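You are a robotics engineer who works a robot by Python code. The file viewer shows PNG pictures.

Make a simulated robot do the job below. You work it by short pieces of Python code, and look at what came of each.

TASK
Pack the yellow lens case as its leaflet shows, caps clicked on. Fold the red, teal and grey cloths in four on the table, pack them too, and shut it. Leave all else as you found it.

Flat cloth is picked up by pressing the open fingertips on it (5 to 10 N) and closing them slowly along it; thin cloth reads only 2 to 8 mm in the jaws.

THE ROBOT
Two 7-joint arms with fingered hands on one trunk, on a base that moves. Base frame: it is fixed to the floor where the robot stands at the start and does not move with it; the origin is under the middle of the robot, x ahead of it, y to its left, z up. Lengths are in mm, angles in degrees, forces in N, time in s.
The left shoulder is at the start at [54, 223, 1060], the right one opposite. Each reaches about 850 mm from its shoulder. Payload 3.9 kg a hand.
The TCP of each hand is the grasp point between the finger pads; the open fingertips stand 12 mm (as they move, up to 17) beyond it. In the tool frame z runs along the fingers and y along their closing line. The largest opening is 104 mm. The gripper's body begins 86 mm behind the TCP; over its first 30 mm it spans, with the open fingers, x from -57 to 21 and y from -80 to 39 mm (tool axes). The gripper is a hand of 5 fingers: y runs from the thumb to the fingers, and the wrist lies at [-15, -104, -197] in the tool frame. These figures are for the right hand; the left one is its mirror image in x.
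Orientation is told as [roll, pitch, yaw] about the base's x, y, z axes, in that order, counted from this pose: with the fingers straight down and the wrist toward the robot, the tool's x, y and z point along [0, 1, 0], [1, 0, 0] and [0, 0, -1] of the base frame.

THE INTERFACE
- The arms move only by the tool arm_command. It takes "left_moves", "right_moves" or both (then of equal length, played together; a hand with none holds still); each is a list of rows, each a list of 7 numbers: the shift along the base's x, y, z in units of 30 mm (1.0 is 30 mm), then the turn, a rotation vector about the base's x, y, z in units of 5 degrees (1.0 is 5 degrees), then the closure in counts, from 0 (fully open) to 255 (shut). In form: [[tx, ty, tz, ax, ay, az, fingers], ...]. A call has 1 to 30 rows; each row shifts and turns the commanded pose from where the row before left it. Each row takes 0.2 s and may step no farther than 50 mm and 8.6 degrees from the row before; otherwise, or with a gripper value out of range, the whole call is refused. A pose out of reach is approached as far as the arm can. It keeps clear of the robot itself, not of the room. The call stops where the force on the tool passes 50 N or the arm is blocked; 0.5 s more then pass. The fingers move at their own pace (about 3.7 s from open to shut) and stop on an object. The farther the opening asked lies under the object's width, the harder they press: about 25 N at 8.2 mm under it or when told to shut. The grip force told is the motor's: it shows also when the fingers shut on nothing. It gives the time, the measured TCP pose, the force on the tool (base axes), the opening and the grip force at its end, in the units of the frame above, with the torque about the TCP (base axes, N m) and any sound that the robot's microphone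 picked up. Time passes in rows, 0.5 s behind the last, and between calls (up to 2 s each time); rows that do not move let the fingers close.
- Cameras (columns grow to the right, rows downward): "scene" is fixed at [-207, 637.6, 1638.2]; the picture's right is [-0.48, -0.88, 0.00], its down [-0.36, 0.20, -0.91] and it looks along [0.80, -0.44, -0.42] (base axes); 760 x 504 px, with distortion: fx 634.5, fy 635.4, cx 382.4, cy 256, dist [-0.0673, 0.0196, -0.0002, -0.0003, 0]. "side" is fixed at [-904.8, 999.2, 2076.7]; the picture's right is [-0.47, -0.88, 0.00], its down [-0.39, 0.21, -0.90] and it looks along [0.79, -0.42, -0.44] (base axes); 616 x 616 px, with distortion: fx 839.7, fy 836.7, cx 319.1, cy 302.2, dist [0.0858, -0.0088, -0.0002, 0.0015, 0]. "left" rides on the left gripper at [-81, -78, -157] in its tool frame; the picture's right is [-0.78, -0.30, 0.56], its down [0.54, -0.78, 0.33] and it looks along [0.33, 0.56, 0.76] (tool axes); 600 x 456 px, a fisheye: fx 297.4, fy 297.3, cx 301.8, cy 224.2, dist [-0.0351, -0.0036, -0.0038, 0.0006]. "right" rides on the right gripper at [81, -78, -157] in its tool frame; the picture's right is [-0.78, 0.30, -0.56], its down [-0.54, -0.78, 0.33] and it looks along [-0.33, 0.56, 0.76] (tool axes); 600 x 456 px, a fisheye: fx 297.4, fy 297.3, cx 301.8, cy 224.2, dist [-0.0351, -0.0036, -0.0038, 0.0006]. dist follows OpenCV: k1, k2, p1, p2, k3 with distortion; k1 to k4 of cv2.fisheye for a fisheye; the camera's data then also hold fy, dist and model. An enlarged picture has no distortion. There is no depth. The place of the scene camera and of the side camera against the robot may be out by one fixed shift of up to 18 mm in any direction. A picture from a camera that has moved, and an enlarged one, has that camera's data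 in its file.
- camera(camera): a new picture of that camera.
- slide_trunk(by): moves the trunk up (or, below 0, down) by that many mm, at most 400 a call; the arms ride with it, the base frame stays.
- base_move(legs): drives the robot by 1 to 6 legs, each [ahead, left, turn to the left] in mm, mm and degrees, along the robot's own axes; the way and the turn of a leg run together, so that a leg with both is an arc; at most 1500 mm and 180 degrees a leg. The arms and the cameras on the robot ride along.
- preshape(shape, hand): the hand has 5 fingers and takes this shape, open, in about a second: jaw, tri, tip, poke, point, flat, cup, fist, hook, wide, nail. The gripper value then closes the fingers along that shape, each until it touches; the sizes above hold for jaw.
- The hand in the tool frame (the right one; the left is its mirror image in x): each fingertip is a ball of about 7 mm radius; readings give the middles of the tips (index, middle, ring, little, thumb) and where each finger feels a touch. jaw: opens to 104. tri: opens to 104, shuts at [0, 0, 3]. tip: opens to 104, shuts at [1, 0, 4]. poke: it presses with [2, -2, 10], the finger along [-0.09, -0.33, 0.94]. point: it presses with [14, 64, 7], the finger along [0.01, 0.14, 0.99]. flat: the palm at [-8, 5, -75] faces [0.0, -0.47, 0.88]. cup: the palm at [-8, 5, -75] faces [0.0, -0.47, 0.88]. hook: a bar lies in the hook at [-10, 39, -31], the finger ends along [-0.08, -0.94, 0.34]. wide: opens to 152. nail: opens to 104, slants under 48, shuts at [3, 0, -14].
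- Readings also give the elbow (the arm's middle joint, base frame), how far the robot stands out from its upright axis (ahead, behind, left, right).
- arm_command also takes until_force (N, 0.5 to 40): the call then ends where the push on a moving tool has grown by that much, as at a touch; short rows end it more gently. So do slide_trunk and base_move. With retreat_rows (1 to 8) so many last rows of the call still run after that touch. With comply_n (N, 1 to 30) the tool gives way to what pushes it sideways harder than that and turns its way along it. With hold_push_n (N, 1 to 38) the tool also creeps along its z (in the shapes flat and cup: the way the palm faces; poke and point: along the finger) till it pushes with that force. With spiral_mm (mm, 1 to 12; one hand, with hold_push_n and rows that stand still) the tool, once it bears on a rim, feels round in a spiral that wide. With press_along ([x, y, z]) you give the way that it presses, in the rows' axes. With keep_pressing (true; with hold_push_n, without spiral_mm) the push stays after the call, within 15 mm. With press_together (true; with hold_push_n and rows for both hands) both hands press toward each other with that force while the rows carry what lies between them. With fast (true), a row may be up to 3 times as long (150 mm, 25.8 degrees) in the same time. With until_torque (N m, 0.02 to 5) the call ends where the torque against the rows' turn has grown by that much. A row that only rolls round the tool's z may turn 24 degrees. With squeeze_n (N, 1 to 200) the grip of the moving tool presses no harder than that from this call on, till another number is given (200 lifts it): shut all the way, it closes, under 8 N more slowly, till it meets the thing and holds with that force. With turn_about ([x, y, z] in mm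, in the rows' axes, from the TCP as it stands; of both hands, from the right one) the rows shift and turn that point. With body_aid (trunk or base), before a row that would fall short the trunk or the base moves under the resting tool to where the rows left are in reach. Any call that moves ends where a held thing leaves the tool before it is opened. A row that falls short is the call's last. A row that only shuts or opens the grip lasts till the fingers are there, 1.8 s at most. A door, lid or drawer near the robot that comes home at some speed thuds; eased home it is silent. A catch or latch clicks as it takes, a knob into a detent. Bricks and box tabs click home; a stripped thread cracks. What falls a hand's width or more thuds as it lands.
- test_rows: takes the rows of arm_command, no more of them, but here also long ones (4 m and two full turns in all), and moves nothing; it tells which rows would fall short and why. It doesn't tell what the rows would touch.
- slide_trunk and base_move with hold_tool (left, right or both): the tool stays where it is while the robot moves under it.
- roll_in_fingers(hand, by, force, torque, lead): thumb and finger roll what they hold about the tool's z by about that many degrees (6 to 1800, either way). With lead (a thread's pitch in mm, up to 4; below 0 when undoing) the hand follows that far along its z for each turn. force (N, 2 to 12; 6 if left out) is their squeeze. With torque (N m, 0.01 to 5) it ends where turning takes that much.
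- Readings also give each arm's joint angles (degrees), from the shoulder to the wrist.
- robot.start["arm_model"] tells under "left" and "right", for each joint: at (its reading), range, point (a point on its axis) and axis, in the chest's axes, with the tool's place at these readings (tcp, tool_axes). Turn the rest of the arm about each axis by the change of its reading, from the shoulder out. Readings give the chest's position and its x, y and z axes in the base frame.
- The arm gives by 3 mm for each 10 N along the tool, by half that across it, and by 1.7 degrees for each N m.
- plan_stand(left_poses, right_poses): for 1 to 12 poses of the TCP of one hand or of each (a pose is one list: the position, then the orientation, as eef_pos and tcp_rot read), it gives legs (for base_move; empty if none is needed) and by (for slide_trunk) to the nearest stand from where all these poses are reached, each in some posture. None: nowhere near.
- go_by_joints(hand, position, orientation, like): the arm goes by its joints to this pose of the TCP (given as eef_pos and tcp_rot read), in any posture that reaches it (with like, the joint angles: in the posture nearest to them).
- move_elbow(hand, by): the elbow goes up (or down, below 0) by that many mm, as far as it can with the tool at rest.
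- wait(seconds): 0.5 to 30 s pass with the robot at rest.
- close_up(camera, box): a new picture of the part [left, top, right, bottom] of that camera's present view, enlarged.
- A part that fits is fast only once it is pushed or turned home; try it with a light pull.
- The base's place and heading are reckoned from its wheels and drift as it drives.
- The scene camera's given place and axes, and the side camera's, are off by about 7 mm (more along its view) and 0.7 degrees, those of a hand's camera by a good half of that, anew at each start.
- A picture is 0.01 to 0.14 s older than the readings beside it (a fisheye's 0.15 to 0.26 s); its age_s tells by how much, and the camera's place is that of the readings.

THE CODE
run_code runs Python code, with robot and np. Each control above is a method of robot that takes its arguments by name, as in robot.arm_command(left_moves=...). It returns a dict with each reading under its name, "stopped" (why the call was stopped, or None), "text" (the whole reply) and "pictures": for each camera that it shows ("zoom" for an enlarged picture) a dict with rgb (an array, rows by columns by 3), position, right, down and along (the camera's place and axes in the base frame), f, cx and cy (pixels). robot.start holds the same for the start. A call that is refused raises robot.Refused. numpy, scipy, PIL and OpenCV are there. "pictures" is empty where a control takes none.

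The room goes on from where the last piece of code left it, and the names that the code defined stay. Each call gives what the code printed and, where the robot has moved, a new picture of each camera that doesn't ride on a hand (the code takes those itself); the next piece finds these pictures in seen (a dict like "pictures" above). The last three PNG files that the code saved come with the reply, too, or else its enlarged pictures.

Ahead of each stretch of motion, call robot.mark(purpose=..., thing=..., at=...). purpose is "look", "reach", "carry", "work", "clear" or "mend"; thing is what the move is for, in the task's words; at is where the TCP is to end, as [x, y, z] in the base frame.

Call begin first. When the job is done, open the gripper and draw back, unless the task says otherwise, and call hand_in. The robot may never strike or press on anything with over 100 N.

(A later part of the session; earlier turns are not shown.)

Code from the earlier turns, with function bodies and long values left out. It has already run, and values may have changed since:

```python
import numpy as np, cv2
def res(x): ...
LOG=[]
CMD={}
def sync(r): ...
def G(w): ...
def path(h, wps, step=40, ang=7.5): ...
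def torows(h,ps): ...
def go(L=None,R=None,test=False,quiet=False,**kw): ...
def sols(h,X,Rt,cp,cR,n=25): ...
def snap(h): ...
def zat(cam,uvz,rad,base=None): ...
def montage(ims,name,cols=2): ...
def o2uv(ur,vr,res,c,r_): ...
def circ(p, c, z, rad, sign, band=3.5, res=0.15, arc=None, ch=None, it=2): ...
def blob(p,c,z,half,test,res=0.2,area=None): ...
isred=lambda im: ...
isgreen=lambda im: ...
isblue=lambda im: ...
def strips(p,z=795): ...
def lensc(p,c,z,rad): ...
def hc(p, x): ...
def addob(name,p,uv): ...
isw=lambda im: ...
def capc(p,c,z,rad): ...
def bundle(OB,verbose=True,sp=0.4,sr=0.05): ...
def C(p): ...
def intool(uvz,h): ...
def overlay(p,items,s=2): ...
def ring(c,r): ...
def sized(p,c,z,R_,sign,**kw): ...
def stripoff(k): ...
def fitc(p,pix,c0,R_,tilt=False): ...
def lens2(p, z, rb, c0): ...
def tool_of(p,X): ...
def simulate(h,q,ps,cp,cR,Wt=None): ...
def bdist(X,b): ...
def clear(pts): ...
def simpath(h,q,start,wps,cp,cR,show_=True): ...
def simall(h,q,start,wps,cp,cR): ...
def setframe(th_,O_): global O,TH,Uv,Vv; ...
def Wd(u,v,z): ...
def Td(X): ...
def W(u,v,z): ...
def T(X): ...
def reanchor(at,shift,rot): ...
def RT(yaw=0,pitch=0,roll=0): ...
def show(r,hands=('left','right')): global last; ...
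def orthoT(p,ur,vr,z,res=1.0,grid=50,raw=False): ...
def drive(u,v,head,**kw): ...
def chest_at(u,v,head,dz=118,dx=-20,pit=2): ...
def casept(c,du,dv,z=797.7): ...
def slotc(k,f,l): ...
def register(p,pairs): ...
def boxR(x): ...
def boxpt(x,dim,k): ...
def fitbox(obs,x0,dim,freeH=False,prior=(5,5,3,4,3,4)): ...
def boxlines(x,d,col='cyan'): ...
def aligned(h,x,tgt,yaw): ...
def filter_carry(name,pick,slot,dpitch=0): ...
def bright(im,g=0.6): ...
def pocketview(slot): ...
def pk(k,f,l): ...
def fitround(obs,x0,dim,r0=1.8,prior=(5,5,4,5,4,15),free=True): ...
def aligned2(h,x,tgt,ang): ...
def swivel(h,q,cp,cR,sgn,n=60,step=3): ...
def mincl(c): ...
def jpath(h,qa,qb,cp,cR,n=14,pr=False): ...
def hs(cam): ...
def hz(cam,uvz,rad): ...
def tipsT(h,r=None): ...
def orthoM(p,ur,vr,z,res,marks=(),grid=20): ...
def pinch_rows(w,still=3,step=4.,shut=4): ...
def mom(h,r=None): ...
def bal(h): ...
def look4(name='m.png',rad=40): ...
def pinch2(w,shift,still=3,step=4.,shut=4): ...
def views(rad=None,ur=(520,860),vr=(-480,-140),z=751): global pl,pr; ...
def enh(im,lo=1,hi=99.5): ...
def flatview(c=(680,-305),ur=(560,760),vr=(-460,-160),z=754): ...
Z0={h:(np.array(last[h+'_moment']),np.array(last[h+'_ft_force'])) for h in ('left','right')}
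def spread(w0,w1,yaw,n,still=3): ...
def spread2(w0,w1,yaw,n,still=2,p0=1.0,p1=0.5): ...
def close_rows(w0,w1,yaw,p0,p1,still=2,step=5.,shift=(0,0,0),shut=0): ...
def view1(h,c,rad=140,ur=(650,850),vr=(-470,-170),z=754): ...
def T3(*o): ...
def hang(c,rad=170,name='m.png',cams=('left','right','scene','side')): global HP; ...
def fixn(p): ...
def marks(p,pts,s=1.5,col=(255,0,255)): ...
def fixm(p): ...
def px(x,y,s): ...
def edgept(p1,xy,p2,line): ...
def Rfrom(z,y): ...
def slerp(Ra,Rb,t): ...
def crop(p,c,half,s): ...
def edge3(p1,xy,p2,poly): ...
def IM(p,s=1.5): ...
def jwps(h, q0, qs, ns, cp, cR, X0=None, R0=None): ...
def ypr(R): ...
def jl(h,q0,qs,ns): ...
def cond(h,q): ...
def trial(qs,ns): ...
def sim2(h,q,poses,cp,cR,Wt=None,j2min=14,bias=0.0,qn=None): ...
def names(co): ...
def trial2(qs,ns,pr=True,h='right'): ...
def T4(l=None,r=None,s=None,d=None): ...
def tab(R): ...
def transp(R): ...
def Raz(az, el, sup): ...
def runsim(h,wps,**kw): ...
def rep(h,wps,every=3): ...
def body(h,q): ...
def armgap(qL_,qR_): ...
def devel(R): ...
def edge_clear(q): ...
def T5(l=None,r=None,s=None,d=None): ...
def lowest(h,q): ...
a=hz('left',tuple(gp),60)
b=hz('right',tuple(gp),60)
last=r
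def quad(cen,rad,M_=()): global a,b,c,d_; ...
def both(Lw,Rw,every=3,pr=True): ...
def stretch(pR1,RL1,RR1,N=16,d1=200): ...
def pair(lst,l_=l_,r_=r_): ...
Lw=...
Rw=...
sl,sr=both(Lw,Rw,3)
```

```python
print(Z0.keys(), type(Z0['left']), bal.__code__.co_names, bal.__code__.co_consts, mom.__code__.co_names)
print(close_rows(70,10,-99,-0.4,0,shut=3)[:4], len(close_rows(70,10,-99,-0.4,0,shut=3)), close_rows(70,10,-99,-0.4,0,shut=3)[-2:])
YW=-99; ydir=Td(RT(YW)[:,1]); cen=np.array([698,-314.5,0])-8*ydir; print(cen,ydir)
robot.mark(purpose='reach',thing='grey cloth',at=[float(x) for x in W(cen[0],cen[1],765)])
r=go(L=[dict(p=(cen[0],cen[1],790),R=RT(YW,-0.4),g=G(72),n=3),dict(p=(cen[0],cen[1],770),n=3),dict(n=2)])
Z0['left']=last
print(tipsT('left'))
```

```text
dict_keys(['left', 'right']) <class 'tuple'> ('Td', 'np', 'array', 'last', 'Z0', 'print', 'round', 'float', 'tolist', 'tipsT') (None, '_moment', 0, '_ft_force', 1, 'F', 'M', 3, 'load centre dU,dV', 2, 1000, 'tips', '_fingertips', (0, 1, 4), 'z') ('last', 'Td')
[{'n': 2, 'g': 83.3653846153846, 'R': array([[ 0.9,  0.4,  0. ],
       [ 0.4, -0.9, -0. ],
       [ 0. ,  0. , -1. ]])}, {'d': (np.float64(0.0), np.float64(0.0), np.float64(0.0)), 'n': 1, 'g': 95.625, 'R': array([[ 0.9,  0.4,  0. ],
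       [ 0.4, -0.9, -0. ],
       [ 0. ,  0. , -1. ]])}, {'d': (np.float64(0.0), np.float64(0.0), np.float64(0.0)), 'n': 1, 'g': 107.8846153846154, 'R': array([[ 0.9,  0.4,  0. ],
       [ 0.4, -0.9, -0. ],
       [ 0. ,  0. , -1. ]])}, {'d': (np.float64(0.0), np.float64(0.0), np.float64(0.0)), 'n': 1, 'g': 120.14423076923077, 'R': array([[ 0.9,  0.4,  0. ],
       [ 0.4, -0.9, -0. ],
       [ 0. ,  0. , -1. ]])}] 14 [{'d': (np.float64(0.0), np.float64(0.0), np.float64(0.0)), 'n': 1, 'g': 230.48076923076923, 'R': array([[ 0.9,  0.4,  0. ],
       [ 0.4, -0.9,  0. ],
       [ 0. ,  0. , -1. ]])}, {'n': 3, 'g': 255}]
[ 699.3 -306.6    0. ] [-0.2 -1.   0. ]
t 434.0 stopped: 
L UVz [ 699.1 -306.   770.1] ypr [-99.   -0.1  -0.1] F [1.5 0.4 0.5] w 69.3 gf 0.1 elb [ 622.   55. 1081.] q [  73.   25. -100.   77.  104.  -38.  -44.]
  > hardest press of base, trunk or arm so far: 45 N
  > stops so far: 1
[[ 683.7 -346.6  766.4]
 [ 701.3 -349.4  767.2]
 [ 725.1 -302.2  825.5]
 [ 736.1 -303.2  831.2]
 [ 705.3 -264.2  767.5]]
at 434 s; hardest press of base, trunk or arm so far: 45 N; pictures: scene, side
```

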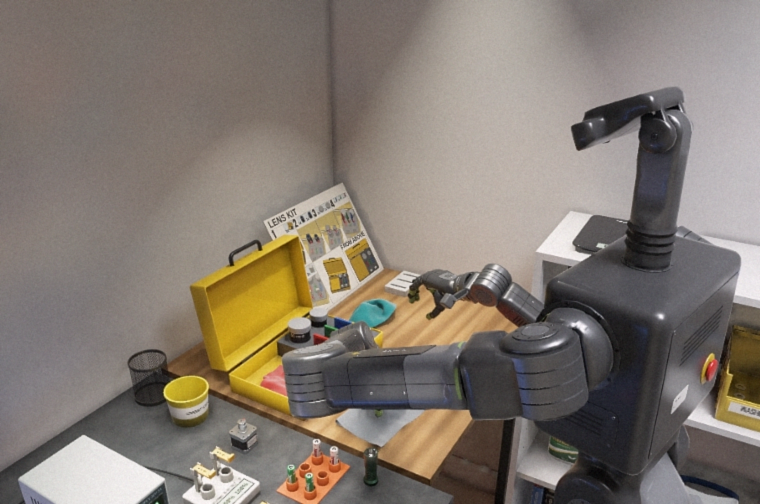

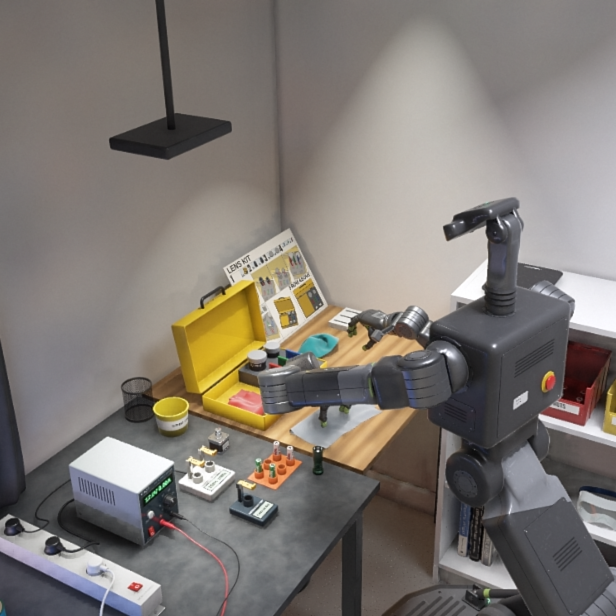

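```python
Z0['left']=(np.array(last['left_moment']),np.array(last['left_ft_force']))
robot.mark(purpose='work',thing='grey cloth',at=[float(x) for x in W(cen[0],cen[1],764)])
ws=[dict(d=(0,0,-4),R=RT(YW,-0.9),n=2),dict(n=4)]+close_rows(72,36,YW,-0.9,-0.6,still=1,step=4.5)
r=go(L=ws,hold_push_n=8)
bal('left')
quad((699,-310,765),90)
```

```text
t 439.4 stopped: 
L UVz [ 699.  -308.2  760.6] ypr [-98.9  -0.5  -0.1] F [ 1.5 -0.4  5.7] w 23.4 gf 3.6 elb [ 619.   53. 1072.] q [  72.   24. -100.   76.  104.  -38.  -46.]
  > hardest press of base, trunk or arm so far: 45 N
  > stops so far: 1
left F [ 0.  -0.7  5.2] M [-0.027, 0.052, -0.01] load centre dU,dV -10.0 -5.1 tips [[-7.8, 16.2, 2.2], [8.5, 17.3, 2.1], [-1.0, -8.2, -0.1]] z [758.6 758.6 760.6]
at 440 s; hardest press of base, trunk or arm so far: 45 N; pictures: scene, side, m.png
```

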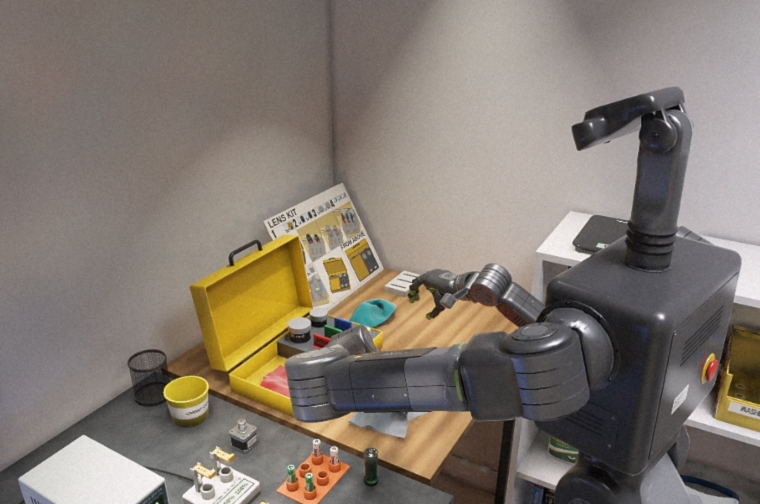

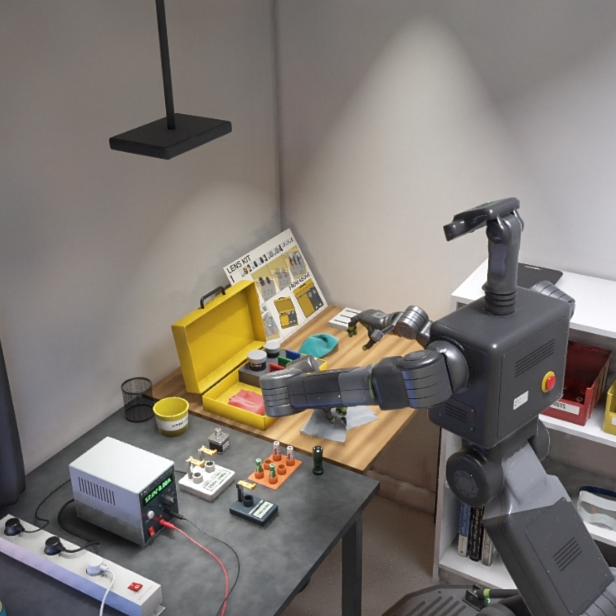

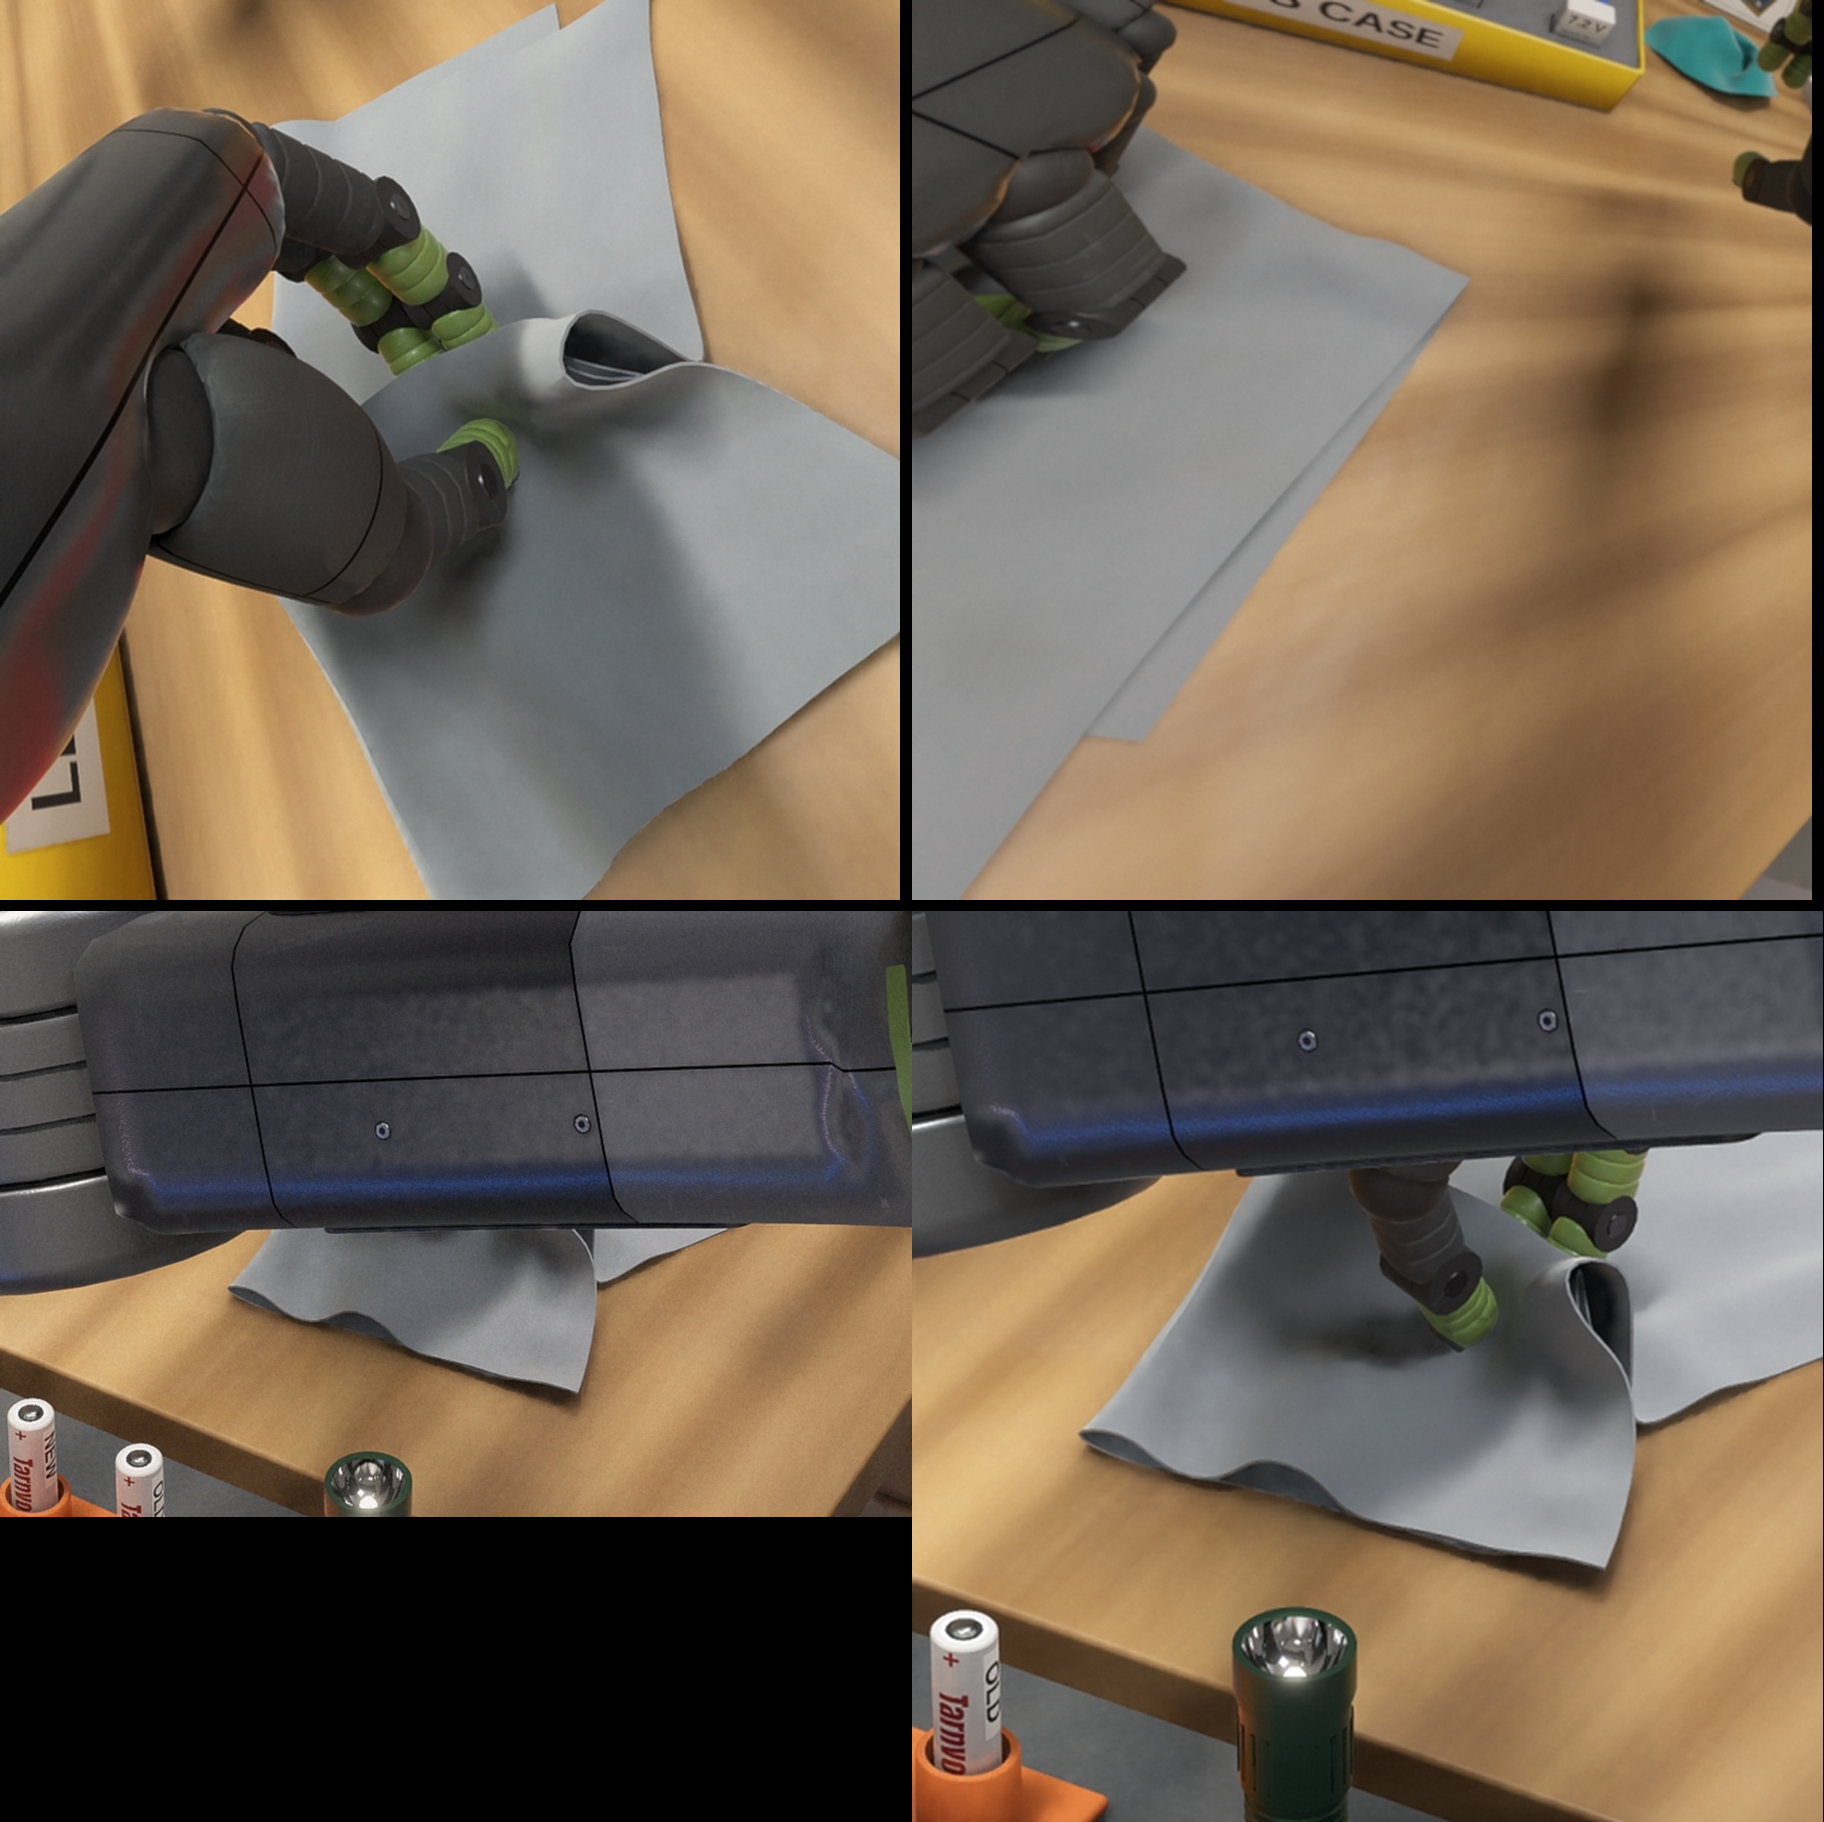

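```python
r=go(L=[dict(g=G(16),n=1),dict(g=G(8),n=1),dict(g=255,n=3)],hold_push_n=5,squeeze_n=20)
bal('left')
a=hz('left',(699,-310,755),135); b=hz('right',(699,-330,755),135)
montage([orthoM(a,(590,820),(-470,-160),754,0.35),orthoM(b,(590,820),(-470,-160),754,0.35)],'m2.png')
```

```text
t 441.3 stopped: 
L UVz [ 699.5 -307.7  761.6] ypr [-98.9  -0.4  -0.1] F [ 1.5 -0.7  5.2] w 10.8 gf 20.3 elb [ 619.   53. 1073.] q [  72.   24. -100.   76.  104.  -38.  -46.]
  > hardest press of base, trunk or arm so far: 45 N
  > stops so far: 1
left F [-0.1 -1.   4.7] M [0.038, 0.023, 0.0] load centre dU,dV -5.0 8.1 tips [[-7.3, 11.6, 2.6], [8.9, 12.4, 2.1], [-0.7, -2.1, -1.1]] z [759.1 759.6 762.7]
at 441 s; hardest press of base, trunk or arm so far: 45 N; pictures: scene, side, m2.png
```

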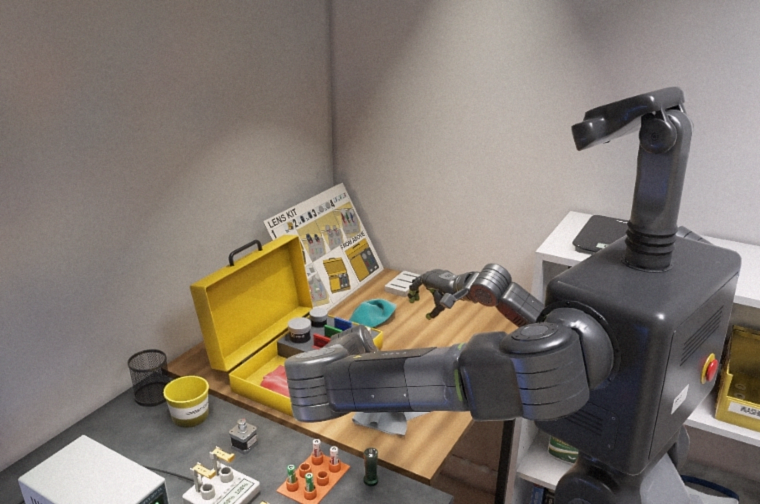

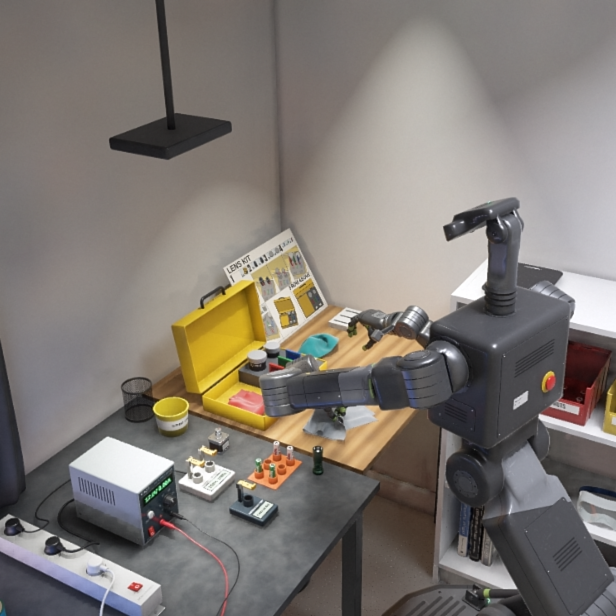

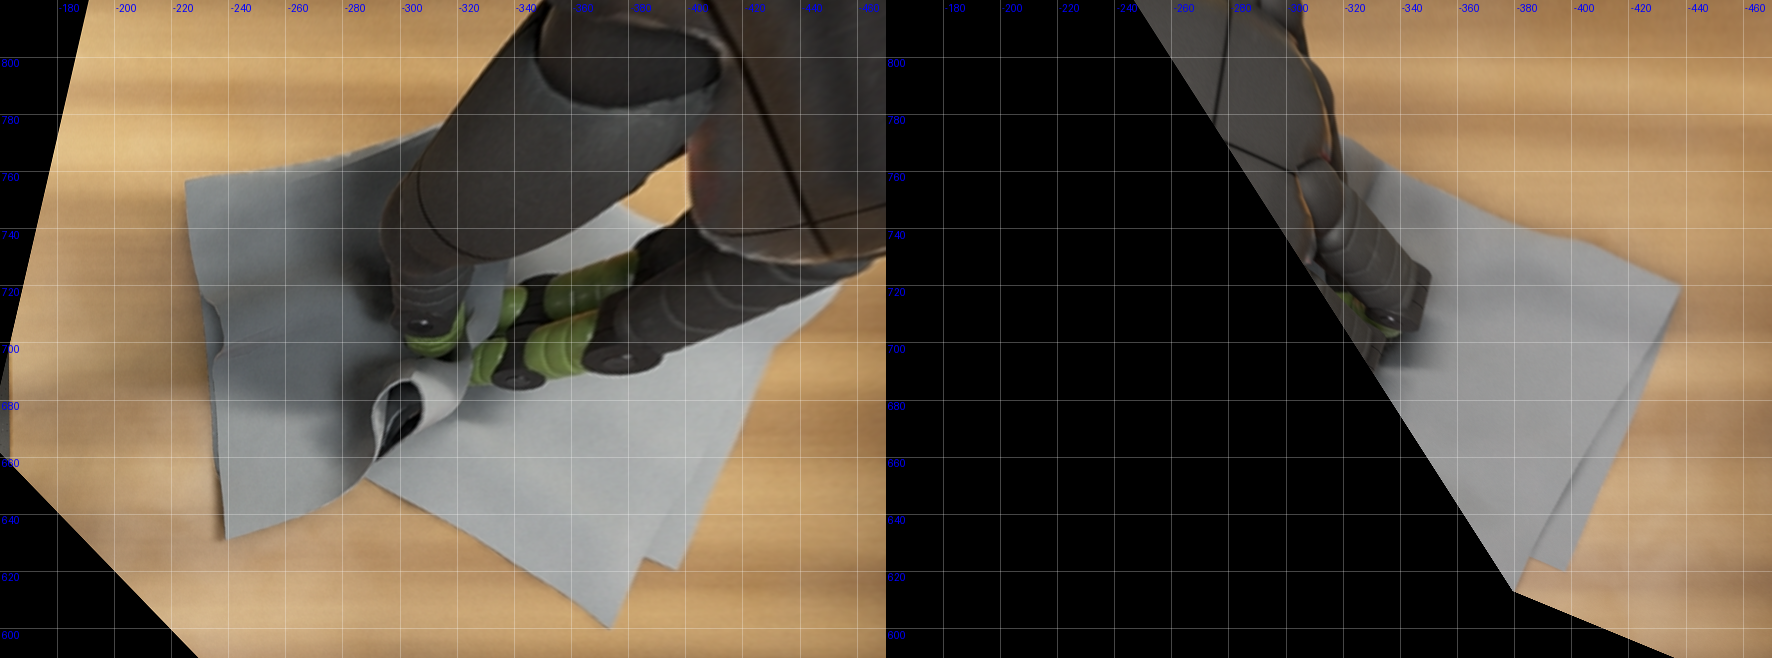

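```python
Lw=[dict(p=(700,-308,800),n=4),dict(p=(704,-306,860),R=RT(-95,-2),n=4),dict(p=(725,-300,900),R=RT(-60,-10),n=5),dict(p=(755,-290,905),R=RT(-8,-28),n=8)]
sl,sr=both(Lw,[dict(n=1)],4)
robot.mark(purpose='work',thing='grey cloth',at=[float(x) for x in W(650,-290,778)])
go(L=Lw,test=True)
r=go(L=Lw)
quad((765,-290,850),110)
```

```text
3 L [ 700 -308  800] [ 76  26 -99  80 104 -40 -42] R [ 740 -520  890] [ 19  11 -17 108  -8 -60  25] elbR [ 290 -505  879] d 234 107 shelf 70 err 0.00 0.00
7 L [ 704 -306  860] [ 82  30 -99  87 103 -41 -33] R [ 740 -520  890] [ 19  11 -17 108  -8 -60  25] elbR [ 290 -505  879] d 219 82 shelf 70 err 0.00 0.00
11 L [ 721 -301  892] [  86   36 -102  101   62  -33   27] R [ 740 -520  890] [ 19  11 -17 108  -8 -60  25] elbR [ 290 -505  879] d 220 93 shelf 70 err 0.00 0.00
15 L [ 736 -296  902] [ 74  36 -91 111  23 -57  67] R [ 740 -520  890] [ 19  11 -17 108  -8 -60  25] elbR [ 290 -505  879] d 224 83 shelf 70 err 0.00 0.00
19 L [ 751 -291  904] [ 67  27 -88 110   2 -84  88] R [ 740 -520  890] [ 19  11 -17 108  -8 -60  25] elbR [ 290 -505  879] d 229 29 shelf 70 err 0.00 0.00
20 L [ 755 -290  905] [ 65  24 -88 108  -1 -91  91] R [ 740 -520  890] [ 19  11 -17 108  -8 -60  25] elbR [ 290 -505  879] d 231 13 shelf 70 err 0.00 0.00
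21 rows: every row is in reach
left fingertips at the last pose, as now bent (base frame): [[811.0, 139.0, 905.0], [804.0, 154.0, 906.0], [756.0, 150.0, 959.0], [748.0, 160.0, 962.0], [796.0, 140.0, 902.0]]
t 446.1 stopped: 
L UVz [ 754.  -289.1  901.9] ypr [ -8.1 -27.9   0.1] F [-0.4  0.7 -0.7] w 8.0 gf 20.4 elb [ 608.   52. 1046.] q [ 66.  24. -89. 109.  -1. -91.  92.]
  > hardest press of base, trunk or arm so far: 45 N
  > stops so far: 1
at 447 s; hardest press of base, trunk or arm so far: 45 N; pictures: scene, side, m.png
```

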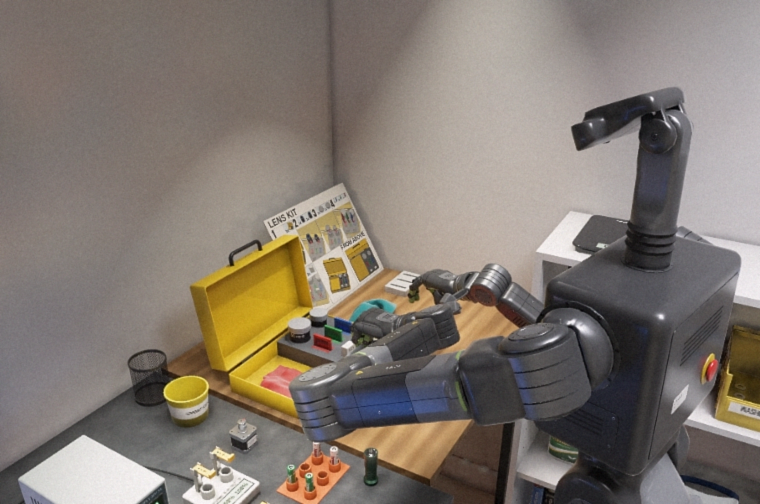

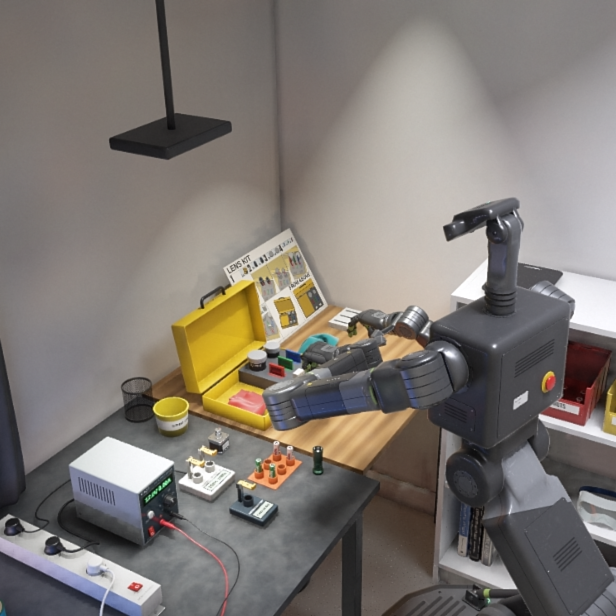

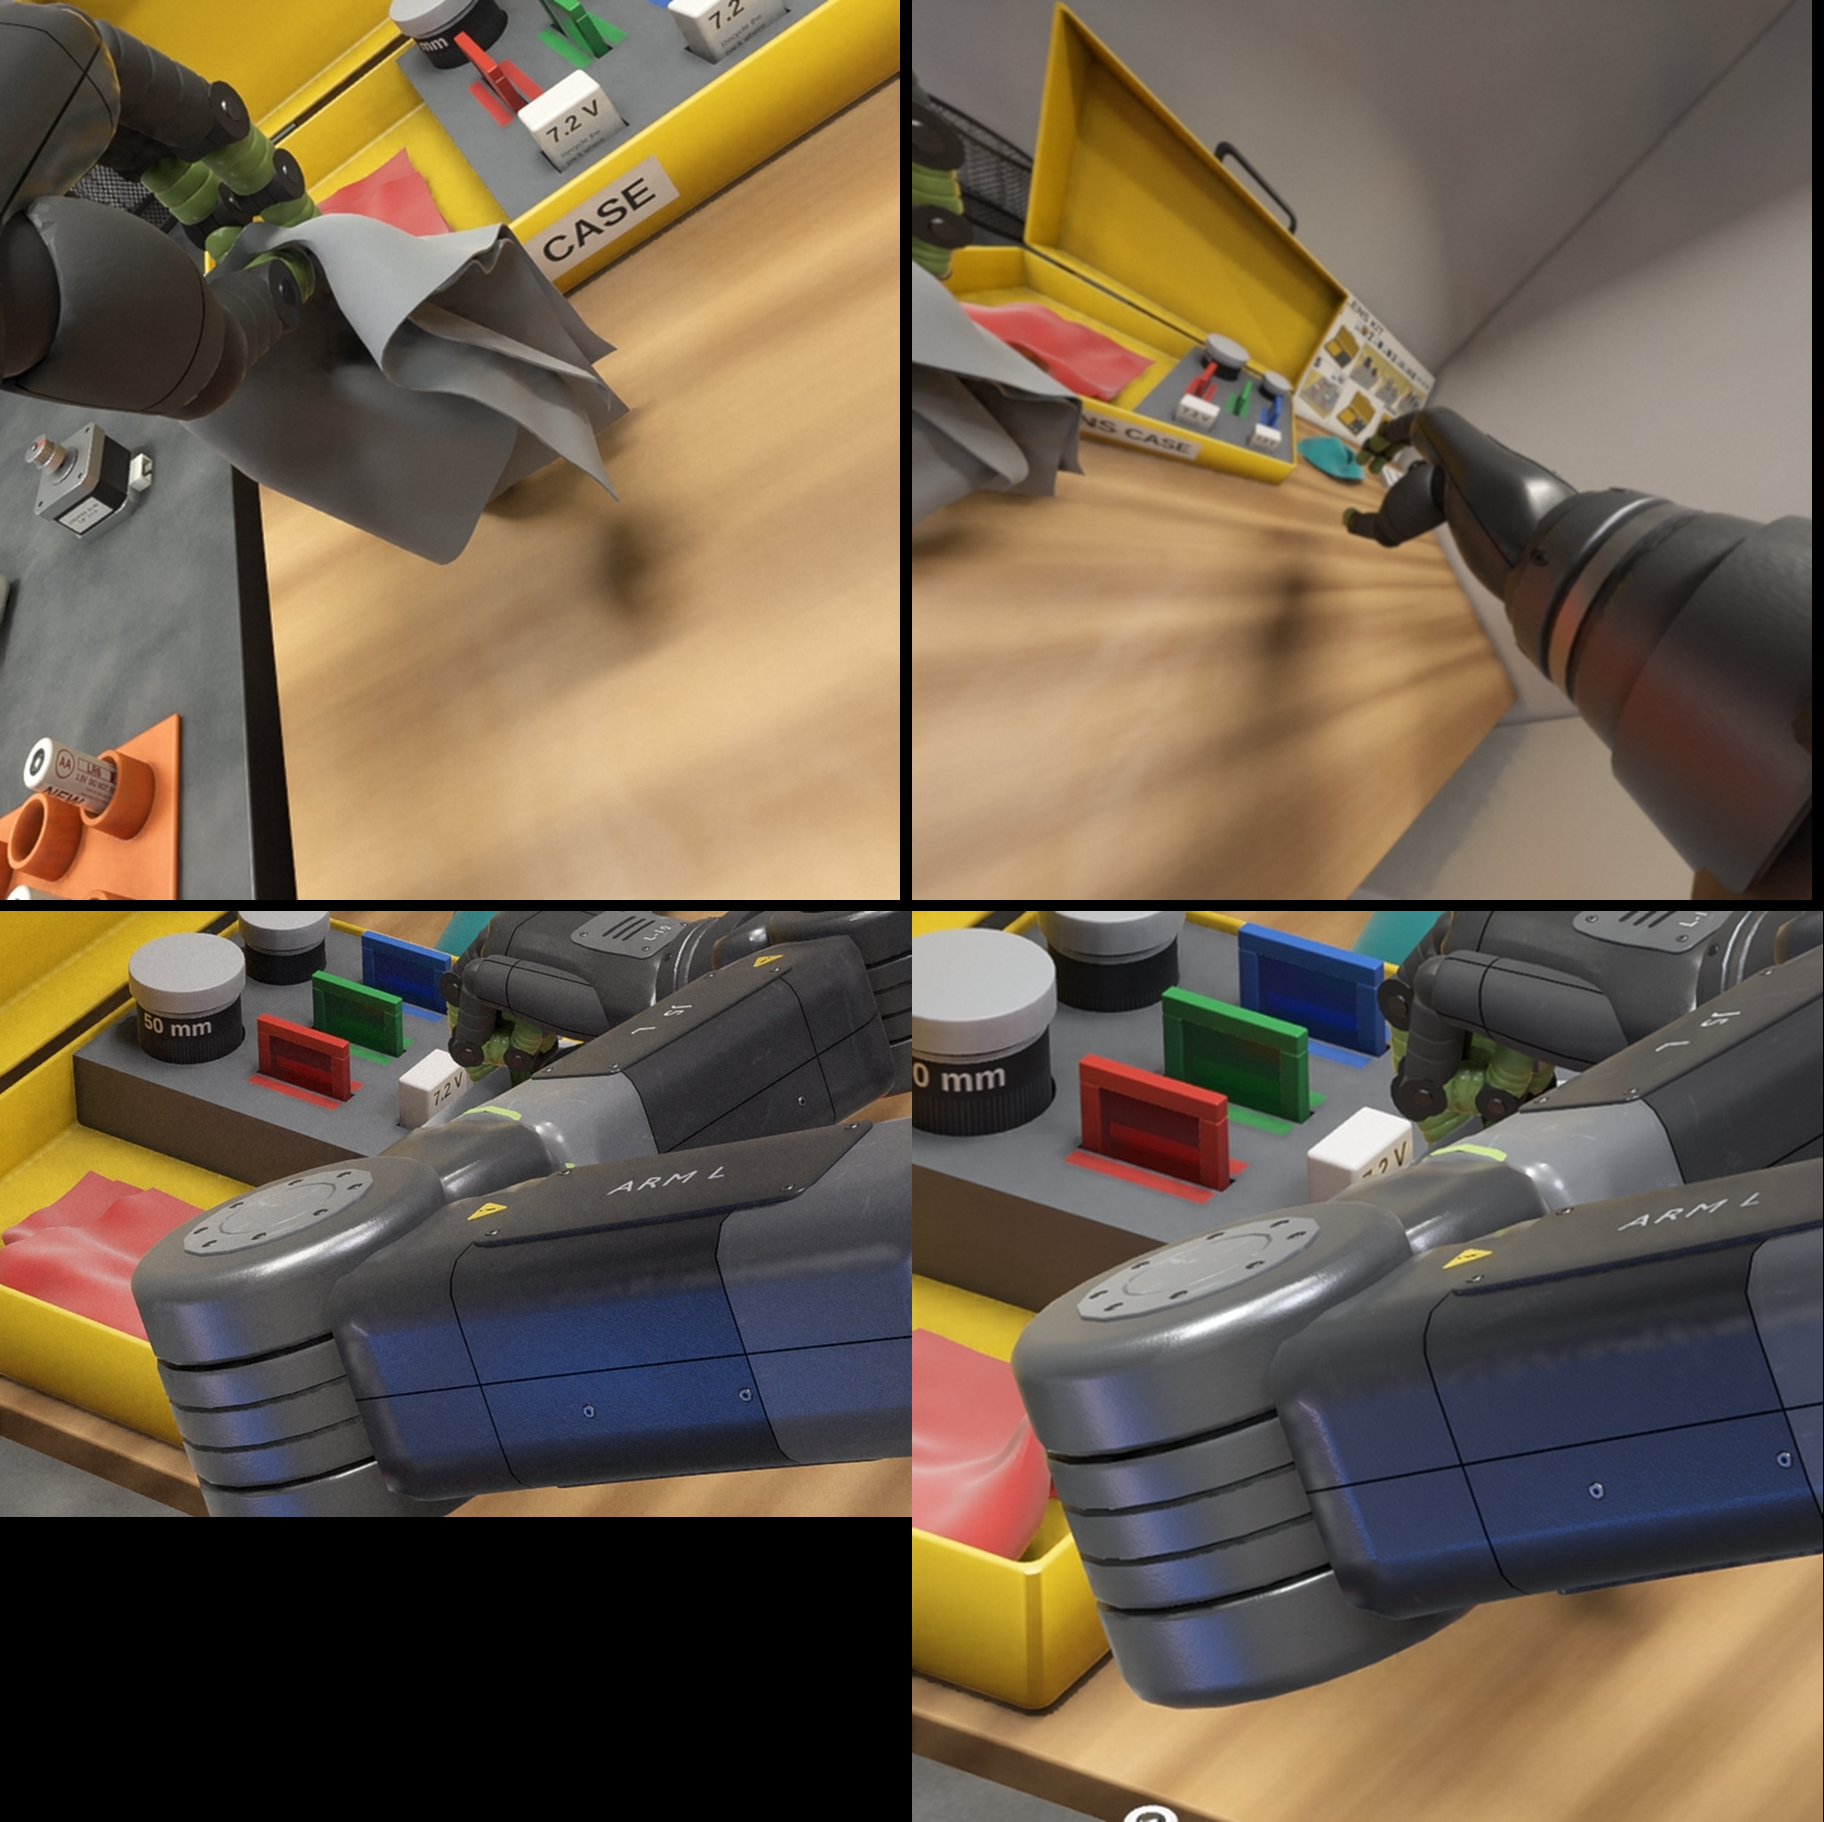

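```python
Lw=[dict(p=(752,-272,884),R=RT(-8,-36),n=2),dict(p=(722,-262,866),R=RT(-8,-38),n=3),dict(p=(686,-257,838),R=RT(-8,-38),n=3),dict(p=(655,-255,806),R=RT(-8,-35),n=3),dict(p=(636,-255,779),R=RT(-8,-32),n=3)]
sl,sr=both(Lw,[dict(n=1)],2); print(lowest('left',sl[-1][0]))
gaps=[armgap(x[0],sr[0][0])[0] for x in sl]
go(L=Lw,test=True)
if min(gaps)>=13 and sl[-1][2]<0.01:
    r=go(L=Lw)
    quad((680,-255,765),100)
```

```text
1 L [ 752 -272  884] [ 63  26 -95 109 -14 -91  98] R [ 740 -520  890] [ 19  11 -17 108  -8 -60  25] elbR [ 290 -505  878] d 248 41 shelf 70 err 0.00 0.00
3 L [ 732 -265  872] [ 60  26 -97 111 -18 -94 100] R [ 740 -520  890] [ 19  11 -17 108  -8 -60  25] elbR [ 290 -505  878] d 255 64 shelf 70 err 0.00 0.00
5 L [ 710 -260  857] [ 58  26 -99 113 -22 -96 101] R [ 740 -520  890] [ 19  11 -17 108  -8 -60  25] elbR [ 290 -505  878] d 264 89 shelf 70 err 0.00 0.00
7 L [ 686 -257  838] [  55   25 -102  113  -25  -99  103] R [ 740 -520  890] [ 19  11 -17 108  -8 -60  25] elbR [ 290 -505  878] d 273 110 shelf 70 err 0.00 0.00
9 L [ 665 -256  817] [  52   24 -103  113  -26 -100  104] R [ 740 -520  890] [ 19  11 -17 108  -8 -60  25] elbR [ 290 -505  878] d 284 115 shelf 70 err 0.00 0.00
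11 L [ 649 -255  797] [  50   24 -104  112  -26 -100  105] R [ 740 -520  890] [ 19  11 -17 108  -8 -60  25] elbR [ 290 -505  878] d 295 119 shelf 70 err 0.00 0.00
13 L [ 636 -255  779] [  48   23 -105  111  -26 -100  106] R [ 740 -520  890] [ 19  11 -17 108  -8 -60  25] elbR [ 290 -505  878] d 306 124 shelf 70 err 0.00 0.00
(759, 'fing', (630, -254))
14 rows: every row is in reach
left fingertips at the last pose, as now bent (base frame): [[690.0, 104.0, 779.0], [679.0, 120.0, 779.0], [632.0, 116.0, 830.0], [624.0, 125.0, 834.0], [677.0, 107.0, 777.0]]
t 450.2 stopped: 
L UVz [ 634.3 -254.2  775.8] ypr [ -8.2 -31.9   0.1] F [-0.2  0.7 -0.5] w 8.0 gf 20.1 elb [551.  63. 962.] q [  48.   23. -105.  110.  -26. -100.  106.]
  > hardest press of base, trunk or arm so far: 45 N
  > stops so far: 1
at 450 s; hardest press of base, trunk or arm so far: 45 N; pictures: scene, side, m.png
```

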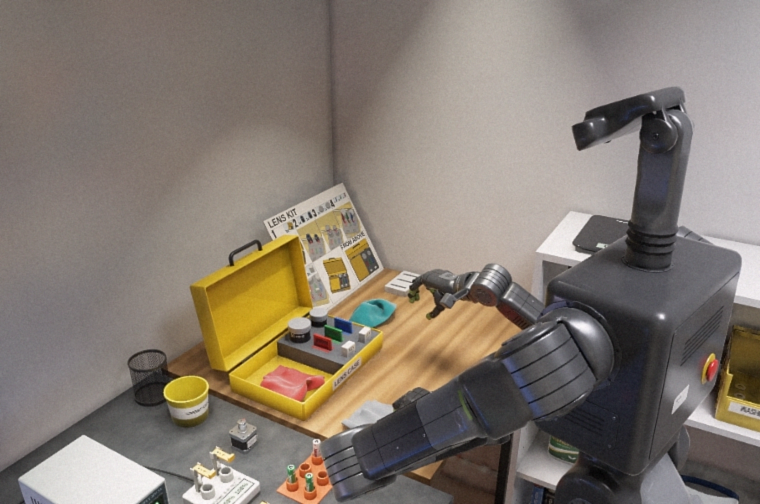

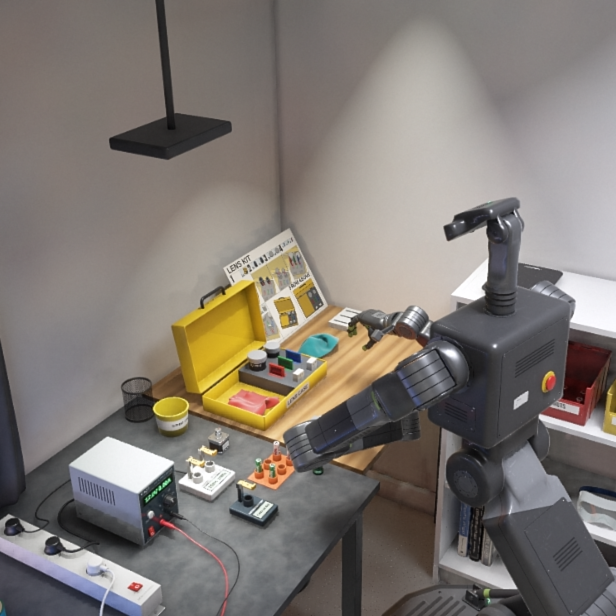

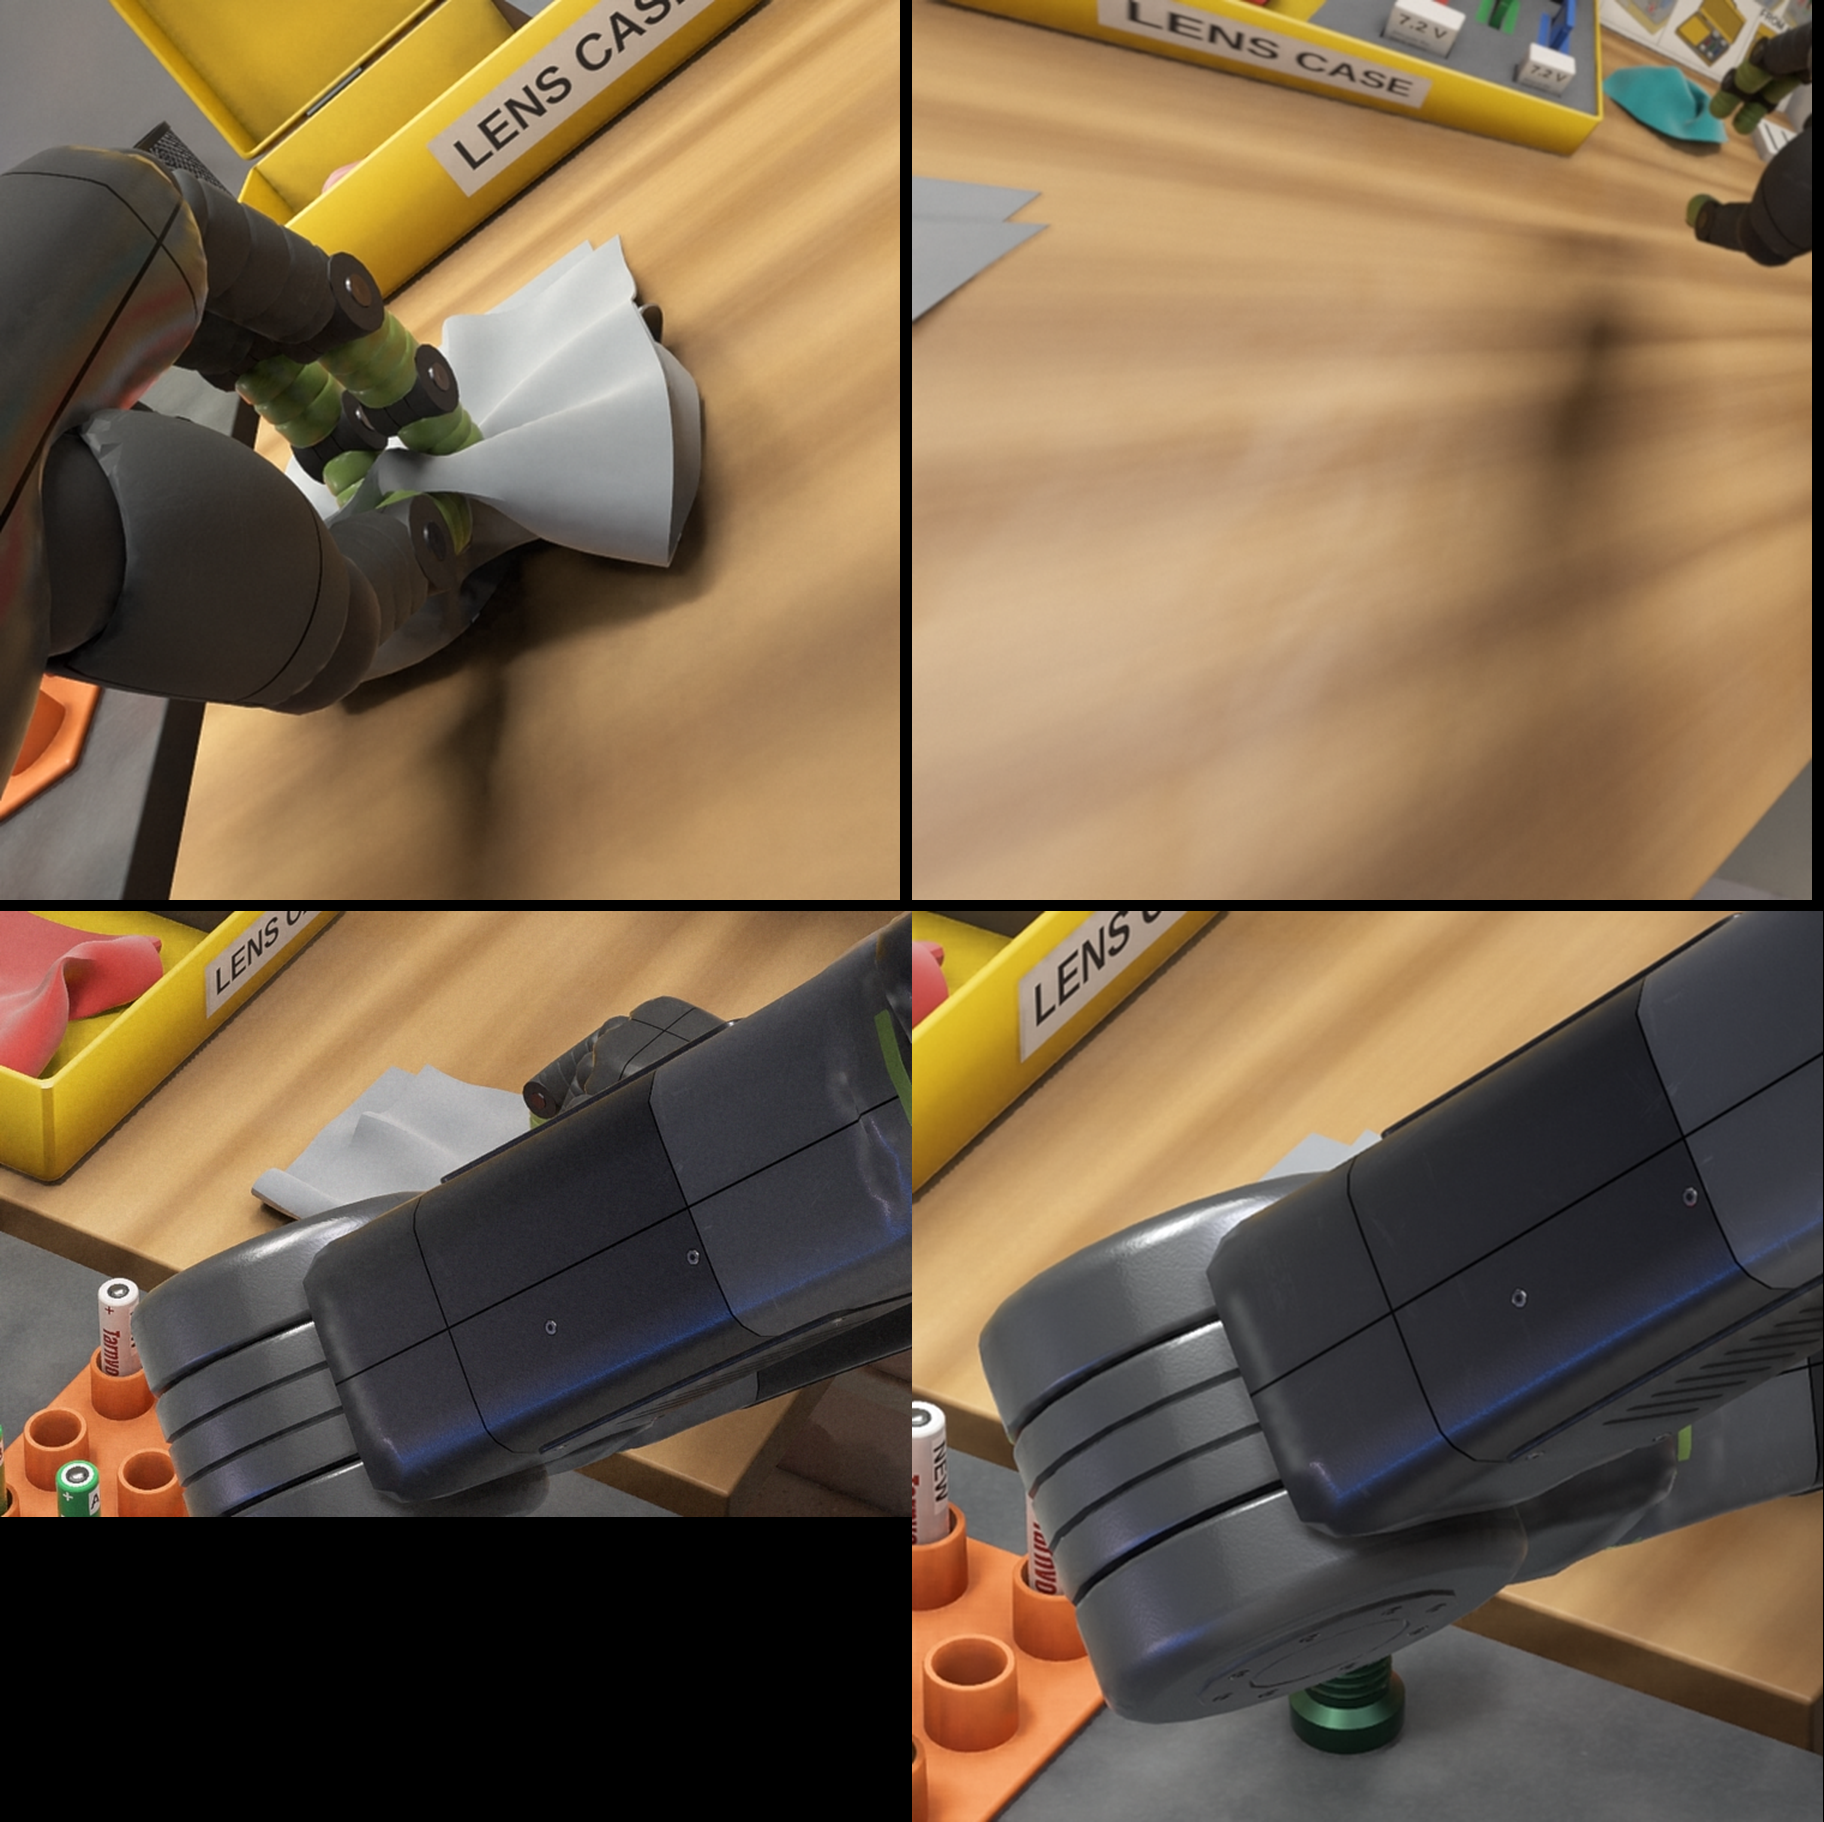

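```python
zt=Td(CMD['left']['R'][:,2]); p0=T(CMD['left']['p'])
robot.mark(purpose='clear',thing='grey cloth',at=[float(x) for x in W(*(p0-45*zt+[0,0,8]))])
r=go(L=[dict(g=G(26),n=1),dict(p=tuple(p0-45*zt+[0,0,8]),n=4)])
quad((680,-255,765),90)
orthoM(a,(580,790),(-350,-150),758,0.25).save('m2.png')
```

```text
t 452.3 stopped: 
L UVz [ 610.4 -250.6  822.6] ypr [ -8.1 -31.9   0. ] F [ 0.   0.6 -1.1] w 25.5 gf 0.0 elb [551.  64. 963.] q [  48.   23. -102.  120.  -27. -108.  100.]
  > hardest press of base, trunk or arm so far: 45 N
  > stops so far: 1
at 452 s; hardest press of base, trunk or arm so far: 45 N; pictures: scene, side, m.png, m2.png
```

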